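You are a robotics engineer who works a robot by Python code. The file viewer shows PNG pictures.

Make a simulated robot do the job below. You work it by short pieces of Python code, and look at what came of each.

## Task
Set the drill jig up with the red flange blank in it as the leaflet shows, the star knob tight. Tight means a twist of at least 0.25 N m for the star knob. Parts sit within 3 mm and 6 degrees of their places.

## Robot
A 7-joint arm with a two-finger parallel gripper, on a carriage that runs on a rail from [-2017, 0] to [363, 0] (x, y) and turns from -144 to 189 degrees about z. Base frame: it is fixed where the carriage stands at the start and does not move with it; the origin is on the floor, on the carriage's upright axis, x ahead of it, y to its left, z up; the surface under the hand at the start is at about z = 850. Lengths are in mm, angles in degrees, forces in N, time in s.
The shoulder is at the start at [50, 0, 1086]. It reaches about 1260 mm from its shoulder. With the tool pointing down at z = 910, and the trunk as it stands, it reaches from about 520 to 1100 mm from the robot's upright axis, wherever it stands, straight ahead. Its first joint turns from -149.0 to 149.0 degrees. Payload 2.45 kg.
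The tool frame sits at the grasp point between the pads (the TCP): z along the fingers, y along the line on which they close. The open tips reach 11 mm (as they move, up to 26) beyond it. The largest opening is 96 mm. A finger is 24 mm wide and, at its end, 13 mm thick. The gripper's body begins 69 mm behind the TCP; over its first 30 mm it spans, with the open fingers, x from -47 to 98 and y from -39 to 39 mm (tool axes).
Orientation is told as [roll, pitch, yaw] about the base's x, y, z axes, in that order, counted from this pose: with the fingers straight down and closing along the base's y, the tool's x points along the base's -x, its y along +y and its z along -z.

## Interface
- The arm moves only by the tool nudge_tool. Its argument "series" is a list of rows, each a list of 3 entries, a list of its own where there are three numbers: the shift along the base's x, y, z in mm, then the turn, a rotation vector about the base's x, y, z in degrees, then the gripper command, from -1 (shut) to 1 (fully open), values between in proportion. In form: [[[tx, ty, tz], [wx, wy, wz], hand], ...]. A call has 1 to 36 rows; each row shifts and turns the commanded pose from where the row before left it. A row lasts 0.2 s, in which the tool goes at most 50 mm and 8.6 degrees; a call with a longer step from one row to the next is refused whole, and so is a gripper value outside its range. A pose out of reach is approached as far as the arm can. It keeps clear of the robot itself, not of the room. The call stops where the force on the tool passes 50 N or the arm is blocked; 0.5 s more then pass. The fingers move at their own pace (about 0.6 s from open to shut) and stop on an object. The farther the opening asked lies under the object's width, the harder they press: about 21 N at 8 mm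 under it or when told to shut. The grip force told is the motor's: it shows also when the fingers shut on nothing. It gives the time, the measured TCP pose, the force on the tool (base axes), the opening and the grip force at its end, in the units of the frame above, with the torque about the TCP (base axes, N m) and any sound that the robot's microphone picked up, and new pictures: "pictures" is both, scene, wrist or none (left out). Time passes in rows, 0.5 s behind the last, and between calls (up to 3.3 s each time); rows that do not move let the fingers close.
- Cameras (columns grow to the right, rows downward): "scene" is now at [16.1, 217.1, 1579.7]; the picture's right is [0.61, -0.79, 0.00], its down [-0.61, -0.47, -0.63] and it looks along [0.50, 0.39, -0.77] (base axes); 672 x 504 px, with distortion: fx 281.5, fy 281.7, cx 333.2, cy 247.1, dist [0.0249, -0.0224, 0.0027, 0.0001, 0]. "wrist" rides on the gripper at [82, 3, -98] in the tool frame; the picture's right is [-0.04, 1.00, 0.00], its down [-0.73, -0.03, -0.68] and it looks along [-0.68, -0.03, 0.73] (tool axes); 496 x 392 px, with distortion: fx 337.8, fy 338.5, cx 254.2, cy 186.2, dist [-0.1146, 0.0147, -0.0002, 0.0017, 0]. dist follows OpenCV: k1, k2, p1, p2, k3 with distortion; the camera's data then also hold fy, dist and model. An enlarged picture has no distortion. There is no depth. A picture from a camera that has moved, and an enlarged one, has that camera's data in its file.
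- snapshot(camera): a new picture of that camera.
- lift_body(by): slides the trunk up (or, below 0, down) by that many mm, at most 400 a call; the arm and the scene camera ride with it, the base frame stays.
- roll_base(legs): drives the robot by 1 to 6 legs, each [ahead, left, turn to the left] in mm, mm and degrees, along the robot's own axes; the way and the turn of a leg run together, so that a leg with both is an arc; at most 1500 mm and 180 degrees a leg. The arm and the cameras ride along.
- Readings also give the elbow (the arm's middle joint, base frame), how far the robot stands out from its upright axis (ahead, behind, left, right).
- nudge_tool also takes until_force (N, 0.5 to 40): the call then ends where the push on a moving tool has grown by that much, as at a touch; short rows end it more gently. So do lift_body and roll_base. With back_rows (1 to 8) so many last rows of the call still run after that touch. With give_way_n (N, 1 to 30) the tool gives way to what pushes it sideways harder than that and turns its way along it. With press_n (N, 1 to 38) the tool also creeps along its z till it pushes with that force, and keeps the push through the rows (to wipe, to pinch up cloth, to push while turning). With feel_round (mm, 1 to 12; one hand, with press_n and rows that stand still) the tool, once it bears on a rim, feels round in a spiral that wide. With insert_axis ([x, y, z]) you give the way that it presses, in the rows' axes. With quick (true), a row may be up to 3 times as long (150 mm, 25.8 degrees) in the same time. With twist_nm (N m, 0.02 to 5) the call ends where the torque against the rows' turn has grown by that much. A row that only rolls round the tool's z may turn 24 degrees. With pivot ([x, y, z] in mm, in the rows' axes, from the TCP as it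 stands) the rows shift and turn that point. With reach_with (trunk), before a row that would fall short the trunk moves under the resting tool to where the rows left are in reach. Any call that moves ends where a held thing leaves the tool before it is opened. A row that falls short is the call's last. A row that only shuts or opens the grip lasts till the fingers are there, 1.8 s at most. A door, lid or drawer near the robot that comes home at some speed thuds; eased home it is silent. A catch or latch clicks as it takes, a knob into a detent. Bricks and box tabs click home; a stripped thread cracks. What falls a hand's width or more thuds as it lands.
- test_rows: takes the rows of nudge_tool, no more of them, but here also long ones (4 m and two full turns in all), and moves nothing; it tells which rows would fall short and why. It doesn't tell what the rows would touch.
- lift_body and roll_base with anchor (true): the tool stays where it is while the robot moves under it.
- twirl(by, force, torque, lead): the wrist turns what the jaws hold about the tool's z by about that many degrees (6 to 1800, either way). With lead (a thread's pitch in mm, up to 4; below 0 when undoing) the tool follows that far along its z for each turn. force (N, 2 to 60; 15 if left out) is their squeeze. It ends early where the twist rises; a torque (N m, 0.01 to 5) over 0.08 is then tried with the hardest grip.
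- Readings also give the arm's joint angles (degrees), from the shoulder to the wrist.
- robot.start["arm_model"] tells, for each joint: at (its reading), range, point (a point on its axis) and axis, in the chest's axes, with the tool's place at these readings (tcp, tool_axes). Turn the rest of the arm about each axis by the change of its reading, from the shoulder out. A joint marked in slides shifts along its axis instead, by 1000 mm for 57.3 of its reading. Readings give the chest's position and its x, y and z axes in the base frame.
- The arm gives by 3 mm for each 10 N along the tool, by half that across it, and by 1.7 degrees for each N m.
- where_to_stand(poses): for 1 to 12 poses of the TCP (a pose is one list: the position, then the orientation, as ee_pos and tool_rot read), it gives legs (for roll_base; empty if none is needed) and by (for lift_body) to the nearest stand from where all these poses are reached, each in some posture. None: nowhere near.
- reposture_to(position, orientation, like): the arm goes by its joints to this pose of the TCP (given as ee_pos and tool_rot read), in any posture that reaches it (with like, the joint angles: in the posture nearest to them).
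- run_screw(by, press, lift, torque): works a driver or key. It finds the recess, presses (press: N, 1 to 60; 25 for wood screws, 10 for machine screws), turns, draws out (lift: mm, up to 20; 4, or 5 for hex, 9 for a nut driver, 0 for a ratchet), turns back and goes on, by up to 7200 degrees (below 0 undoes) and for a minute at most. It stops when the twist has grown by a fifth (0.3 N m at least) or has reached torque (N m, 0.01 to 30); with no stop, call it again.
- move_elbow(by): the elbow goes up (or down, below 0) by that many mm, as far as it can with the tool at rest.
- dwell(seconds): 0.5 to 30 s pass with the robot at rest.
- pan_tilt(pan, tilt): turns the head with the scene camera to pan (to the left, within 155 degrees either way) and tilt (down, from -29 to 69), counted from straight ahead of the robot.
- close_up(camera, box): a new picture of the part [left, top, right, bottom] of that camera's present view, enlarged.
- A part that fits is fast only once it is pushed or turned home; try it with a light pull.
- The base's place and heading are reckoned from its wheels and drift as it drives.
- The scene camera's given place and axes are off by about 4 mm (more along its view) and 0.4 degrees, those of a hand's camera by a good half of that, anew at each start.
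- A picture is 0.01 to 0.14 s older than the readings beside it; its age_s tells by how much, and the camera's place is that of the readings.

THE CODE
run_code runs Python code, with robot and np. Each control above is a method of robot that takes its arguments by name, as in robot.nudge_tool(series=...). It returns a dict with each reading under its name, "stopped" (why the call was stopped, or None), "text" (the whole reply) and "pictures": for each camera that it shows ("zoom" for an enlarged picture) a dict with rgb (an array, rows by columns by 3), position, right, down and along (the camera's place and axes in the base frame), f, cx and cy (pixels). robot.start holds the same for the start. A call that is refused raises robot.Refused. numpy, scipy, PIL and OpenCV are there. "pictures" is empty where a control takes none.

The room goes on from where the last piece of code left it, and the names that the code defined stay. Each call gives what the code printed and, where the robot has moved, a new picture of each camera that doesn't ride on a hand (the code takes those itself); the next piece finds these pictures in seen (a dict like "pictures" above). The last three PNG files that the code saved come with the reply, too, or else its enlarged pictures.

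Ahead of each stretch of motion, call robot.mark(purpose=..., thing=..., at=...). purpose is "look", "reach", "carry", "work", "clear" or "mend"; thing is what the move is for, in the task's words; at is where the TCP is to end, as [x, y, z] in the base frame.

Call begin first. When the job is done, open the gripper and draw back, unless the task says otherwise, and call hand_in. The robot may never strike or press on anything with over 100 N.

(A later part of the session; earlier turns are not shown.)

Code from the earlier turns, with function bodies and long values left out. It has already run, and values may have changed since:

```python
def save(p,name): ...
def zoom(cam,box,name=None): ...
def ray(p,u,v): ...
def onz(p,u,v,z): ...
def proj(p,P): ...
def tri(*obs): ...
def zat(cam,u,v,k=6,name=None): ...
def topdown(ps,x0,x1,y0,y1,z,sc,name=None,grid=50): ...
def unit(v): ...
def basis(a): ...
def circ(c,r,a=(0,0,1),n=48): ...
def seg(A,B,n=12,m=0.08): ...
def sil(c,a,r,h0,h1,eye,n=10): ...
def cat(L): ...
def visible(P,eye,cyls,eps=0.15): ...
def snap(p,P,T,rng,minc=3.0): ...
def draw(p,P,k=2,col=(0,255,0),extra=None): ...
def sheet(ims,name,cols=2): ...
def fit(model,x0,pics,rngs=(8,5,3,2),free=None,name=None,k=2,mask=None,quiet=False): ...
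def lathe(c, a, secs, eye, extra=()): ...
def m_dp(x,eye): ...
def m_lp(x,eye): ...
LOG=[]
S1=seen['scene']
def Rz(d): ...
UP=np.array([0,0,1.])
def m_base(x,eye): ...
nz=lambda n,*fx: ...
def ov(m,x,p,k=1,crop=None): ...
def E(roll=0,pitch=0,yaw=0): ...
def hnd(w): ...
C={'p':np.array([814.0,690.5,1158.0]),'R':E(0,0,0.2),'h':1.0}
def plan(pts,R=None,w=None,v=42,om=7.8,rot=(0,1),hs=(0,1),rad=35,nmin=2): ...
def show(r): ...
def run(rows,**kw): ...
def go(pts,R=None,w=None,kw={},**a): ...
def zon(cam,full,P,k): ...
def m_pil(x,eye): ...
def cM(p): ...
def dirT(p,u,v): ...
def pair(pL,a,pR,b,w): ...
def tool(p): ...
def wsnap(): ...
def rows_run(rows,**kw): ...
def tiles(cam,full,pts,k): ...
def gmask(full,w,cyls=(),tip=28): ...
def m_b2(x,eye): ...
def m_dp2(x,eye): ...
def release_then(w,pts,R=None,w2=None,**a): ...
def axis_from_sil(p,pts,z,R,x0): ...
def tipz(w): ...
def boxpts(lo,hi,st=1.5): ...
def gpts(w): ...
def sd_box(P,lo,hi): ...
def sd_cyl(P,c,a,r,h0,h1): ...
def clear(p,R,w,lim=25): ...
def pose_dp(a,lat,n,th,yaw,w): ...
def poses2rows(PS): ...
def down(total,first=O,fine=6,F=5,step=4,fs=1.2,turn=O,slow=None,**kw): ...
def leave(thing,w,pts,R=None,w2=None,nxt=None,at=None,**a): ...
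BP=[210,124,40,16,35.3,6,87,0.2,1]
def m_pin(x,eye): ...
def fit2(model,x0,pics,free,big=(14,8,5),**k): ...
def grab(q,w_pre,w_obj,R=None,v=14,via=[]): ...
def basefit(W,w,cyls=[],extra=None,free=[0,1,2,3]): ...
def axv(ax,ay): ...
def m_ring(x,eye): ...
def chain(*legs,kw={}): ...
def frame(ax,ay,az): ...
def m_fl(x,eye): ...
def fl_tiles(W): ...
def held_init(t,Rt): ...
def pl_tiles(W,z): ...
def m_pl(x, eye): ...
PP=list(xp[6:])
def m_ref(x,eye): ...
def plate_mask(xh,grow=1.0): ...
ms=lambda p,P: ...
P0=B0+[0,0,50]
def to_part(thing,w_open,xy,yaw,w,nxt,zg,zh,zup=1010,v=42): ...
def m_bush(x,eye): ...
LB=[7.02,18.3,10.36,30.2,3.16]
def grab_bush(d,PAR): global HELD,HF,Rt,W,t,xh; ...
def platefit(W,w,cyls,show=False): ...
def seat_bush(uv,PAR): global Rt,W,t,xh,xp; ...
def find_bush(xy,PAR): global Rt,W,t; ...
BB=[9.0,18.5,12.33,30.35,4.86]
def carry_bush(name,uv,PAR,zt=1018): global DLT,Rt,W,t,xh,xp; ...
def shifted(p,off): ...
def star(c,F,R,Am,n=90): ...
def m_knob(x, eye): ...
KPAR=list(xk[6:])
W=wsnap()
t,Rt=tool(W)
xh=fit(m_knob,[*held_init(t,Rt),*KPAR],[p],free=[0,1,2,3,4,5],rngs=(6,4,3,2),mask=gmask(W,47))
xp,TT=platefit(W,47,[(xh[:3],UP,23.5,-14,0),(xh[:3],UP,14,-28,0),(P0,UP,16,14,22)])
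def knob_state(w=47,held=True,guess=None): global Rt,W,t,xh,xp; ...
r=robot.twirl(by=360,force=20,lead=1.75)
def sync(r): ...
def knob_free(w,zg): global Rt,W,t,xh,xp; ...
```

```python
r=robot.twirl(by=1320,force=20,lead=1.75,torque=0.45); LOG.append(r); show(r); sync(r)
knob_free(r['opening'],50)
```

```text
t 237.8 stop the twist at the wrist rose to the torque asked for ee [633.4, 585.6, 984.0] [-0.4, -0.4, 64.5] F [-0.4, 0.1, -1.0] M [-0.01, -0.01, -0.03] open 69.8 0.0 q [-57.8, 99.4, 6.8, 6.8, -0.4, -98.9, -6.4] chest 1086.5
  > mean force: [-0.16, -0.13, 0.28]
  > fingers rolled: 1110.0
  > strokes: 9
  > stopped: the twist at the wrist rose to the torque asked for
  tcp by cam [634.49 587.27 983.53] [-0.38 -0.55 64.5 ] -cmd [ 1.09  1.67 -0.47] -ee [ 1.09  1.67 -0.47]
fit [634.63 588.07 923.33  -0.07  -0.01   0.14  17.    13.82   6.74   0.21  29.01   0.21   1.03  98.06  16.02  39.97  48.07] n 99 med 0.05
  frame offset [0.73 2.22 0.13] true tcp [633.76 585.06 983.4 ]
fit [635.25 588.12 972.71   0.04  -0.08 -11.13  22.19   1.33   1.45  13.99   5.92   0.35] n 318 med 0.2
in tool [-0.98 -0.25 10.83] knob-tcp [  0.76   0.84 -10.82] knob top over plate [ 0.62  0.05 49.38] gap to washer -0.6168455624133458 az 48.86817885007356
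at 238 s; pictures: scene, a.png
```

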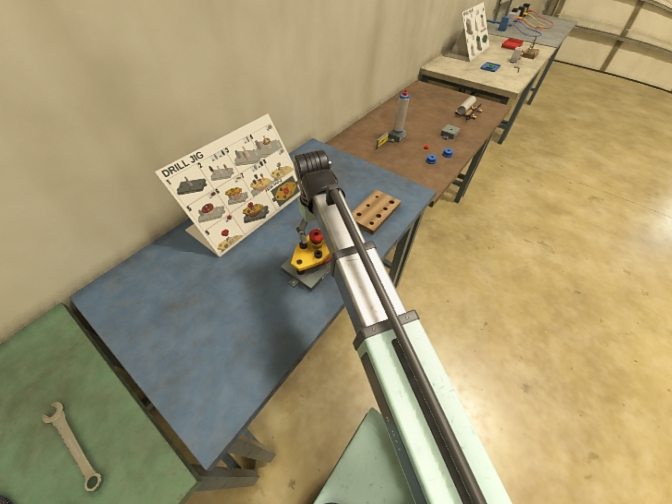

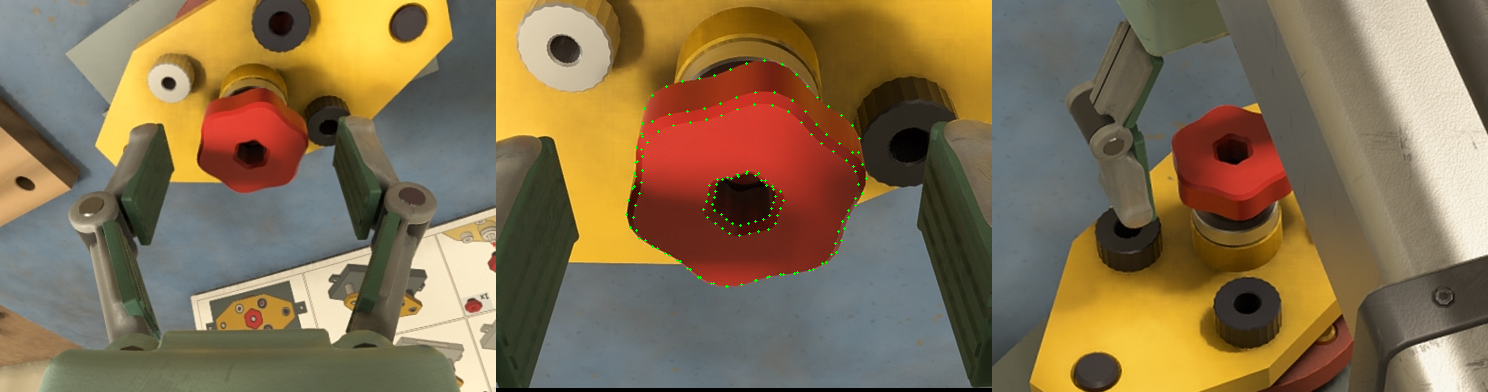

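```python
robot.mark(purpose='clear',thing='star knob',at=[790,500,1120])
x0,y0,_=C['p']
r=go([[x0,y0,1070],[790,500,1120]],E(0,0,64.5),96,rad=45,v=40,hs=(0.35,0.9))
S9=robot.snapshot(camera='scene')['pictures']['scene']
s=zon('scene',S9,[634,590,915],6); save(s,'a.png')
xbs=fit2(m_b2,[632.6,590.5,873.2,0.1,0,0,*BP],[s],[0,1,2,3],big=(6,),mask=lambda p,P:plate_mask([632.6,590.5,923.2,0,0,0],3)(p,P)&((np.abs(P[:,0]-632.6)>100)|(np.abs(P[:,1]-590.5)>59)))
xps=fit2(m_pl,[632.6,590.5,923.2,0,0,0.05,*PP],[s],[0,1,2,3,4,5],big=(4,),mask=lambda p,P:((np.abs(P[:,0]-632.7)>45)|(np.abs(P[:,1]-590.4)>45))&(np.linalg.norm(np.abs(P[:,:2]-[632.6,590.5])-[80,0],axis=1)>12))
print('plate over base',xps[:3]-xbs[:3])
for uv,PAR in [((29,29),LB),((29,-29),LB),((-29,29),BB),((-29,-29),BB)]:
    try:
        x=fit(m_bush,[*(xps[:3]+[*uv,-18.2]),0,0,*PAR],[s],free=[2],rngs=(4,3,2),quiet=True,mask=lambda p,P:(P[:,2]>xps[2]+3)&visible(P,p['position'],[(xps[:3],UP,25,35,51),(xps[:3],UP,18,0,36)])); print(uv,'depth',round(xps[2]-x[2],2))
    except Exception as e: print(uv,e)
zoom('scene',[150,110,440,350],'b.png')
```

```text
t 240.3 stop None ee [788.7, 500.3, 1119.8] [0.1, -0.1, 64.4] F [-0.8, -0.1, 0.1] M [0.0, 0.02, -0.01] open 95.5 0.0 q [-43.4, 109.1, 8.7, 8.7, 0.1, -109.1, -20.6] chest 1086.5
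  > joints allow a turn about the tool's z of: [190.0, -150.0]
  rows 10 cmd [ 790.  500. 1120.] [ 0.   0.  64.5]
fit [633.   591.02 872.48   0.17   0.     0.   210.   124.    40.    16.    35.3    6.    87.     0.2    1.  ] n 108 med 0.12
fit [632.44 590.72 922.82  -0.07  -0.18   0.2   17.    13.82   6.74   0.21  29.01   0.21   1.03  98.06  16.02  39.97  48.07] n 129 med 0.08
plate over base [-0.56 -0.3  50.34]
(29, 29) depth 18.2
(29, -29) depth 18.34
(-29, 29) depth 18.48
(-29, -29) depth 18.52
at 240 s; pictures: scene, a.png, b.png
```

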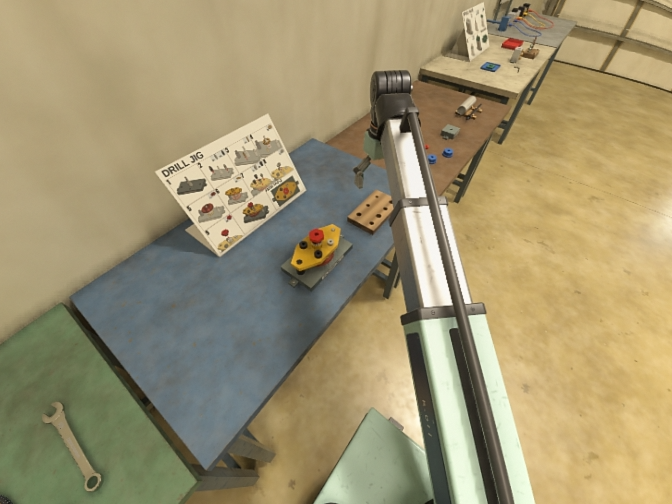

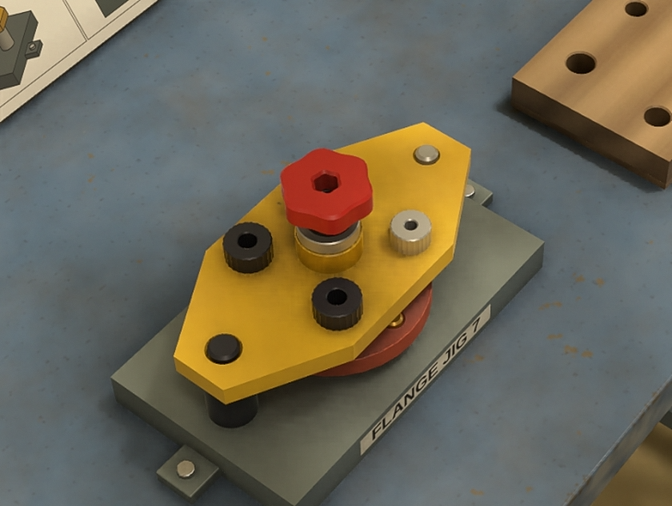

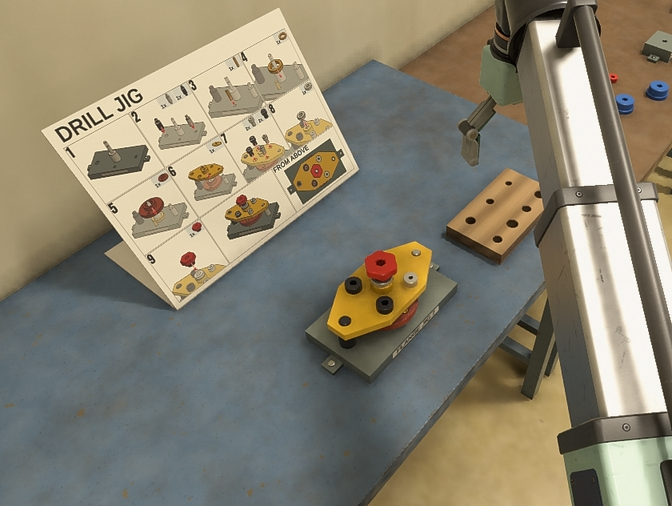

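Request:
hand_in()

```text
Handed in.
```

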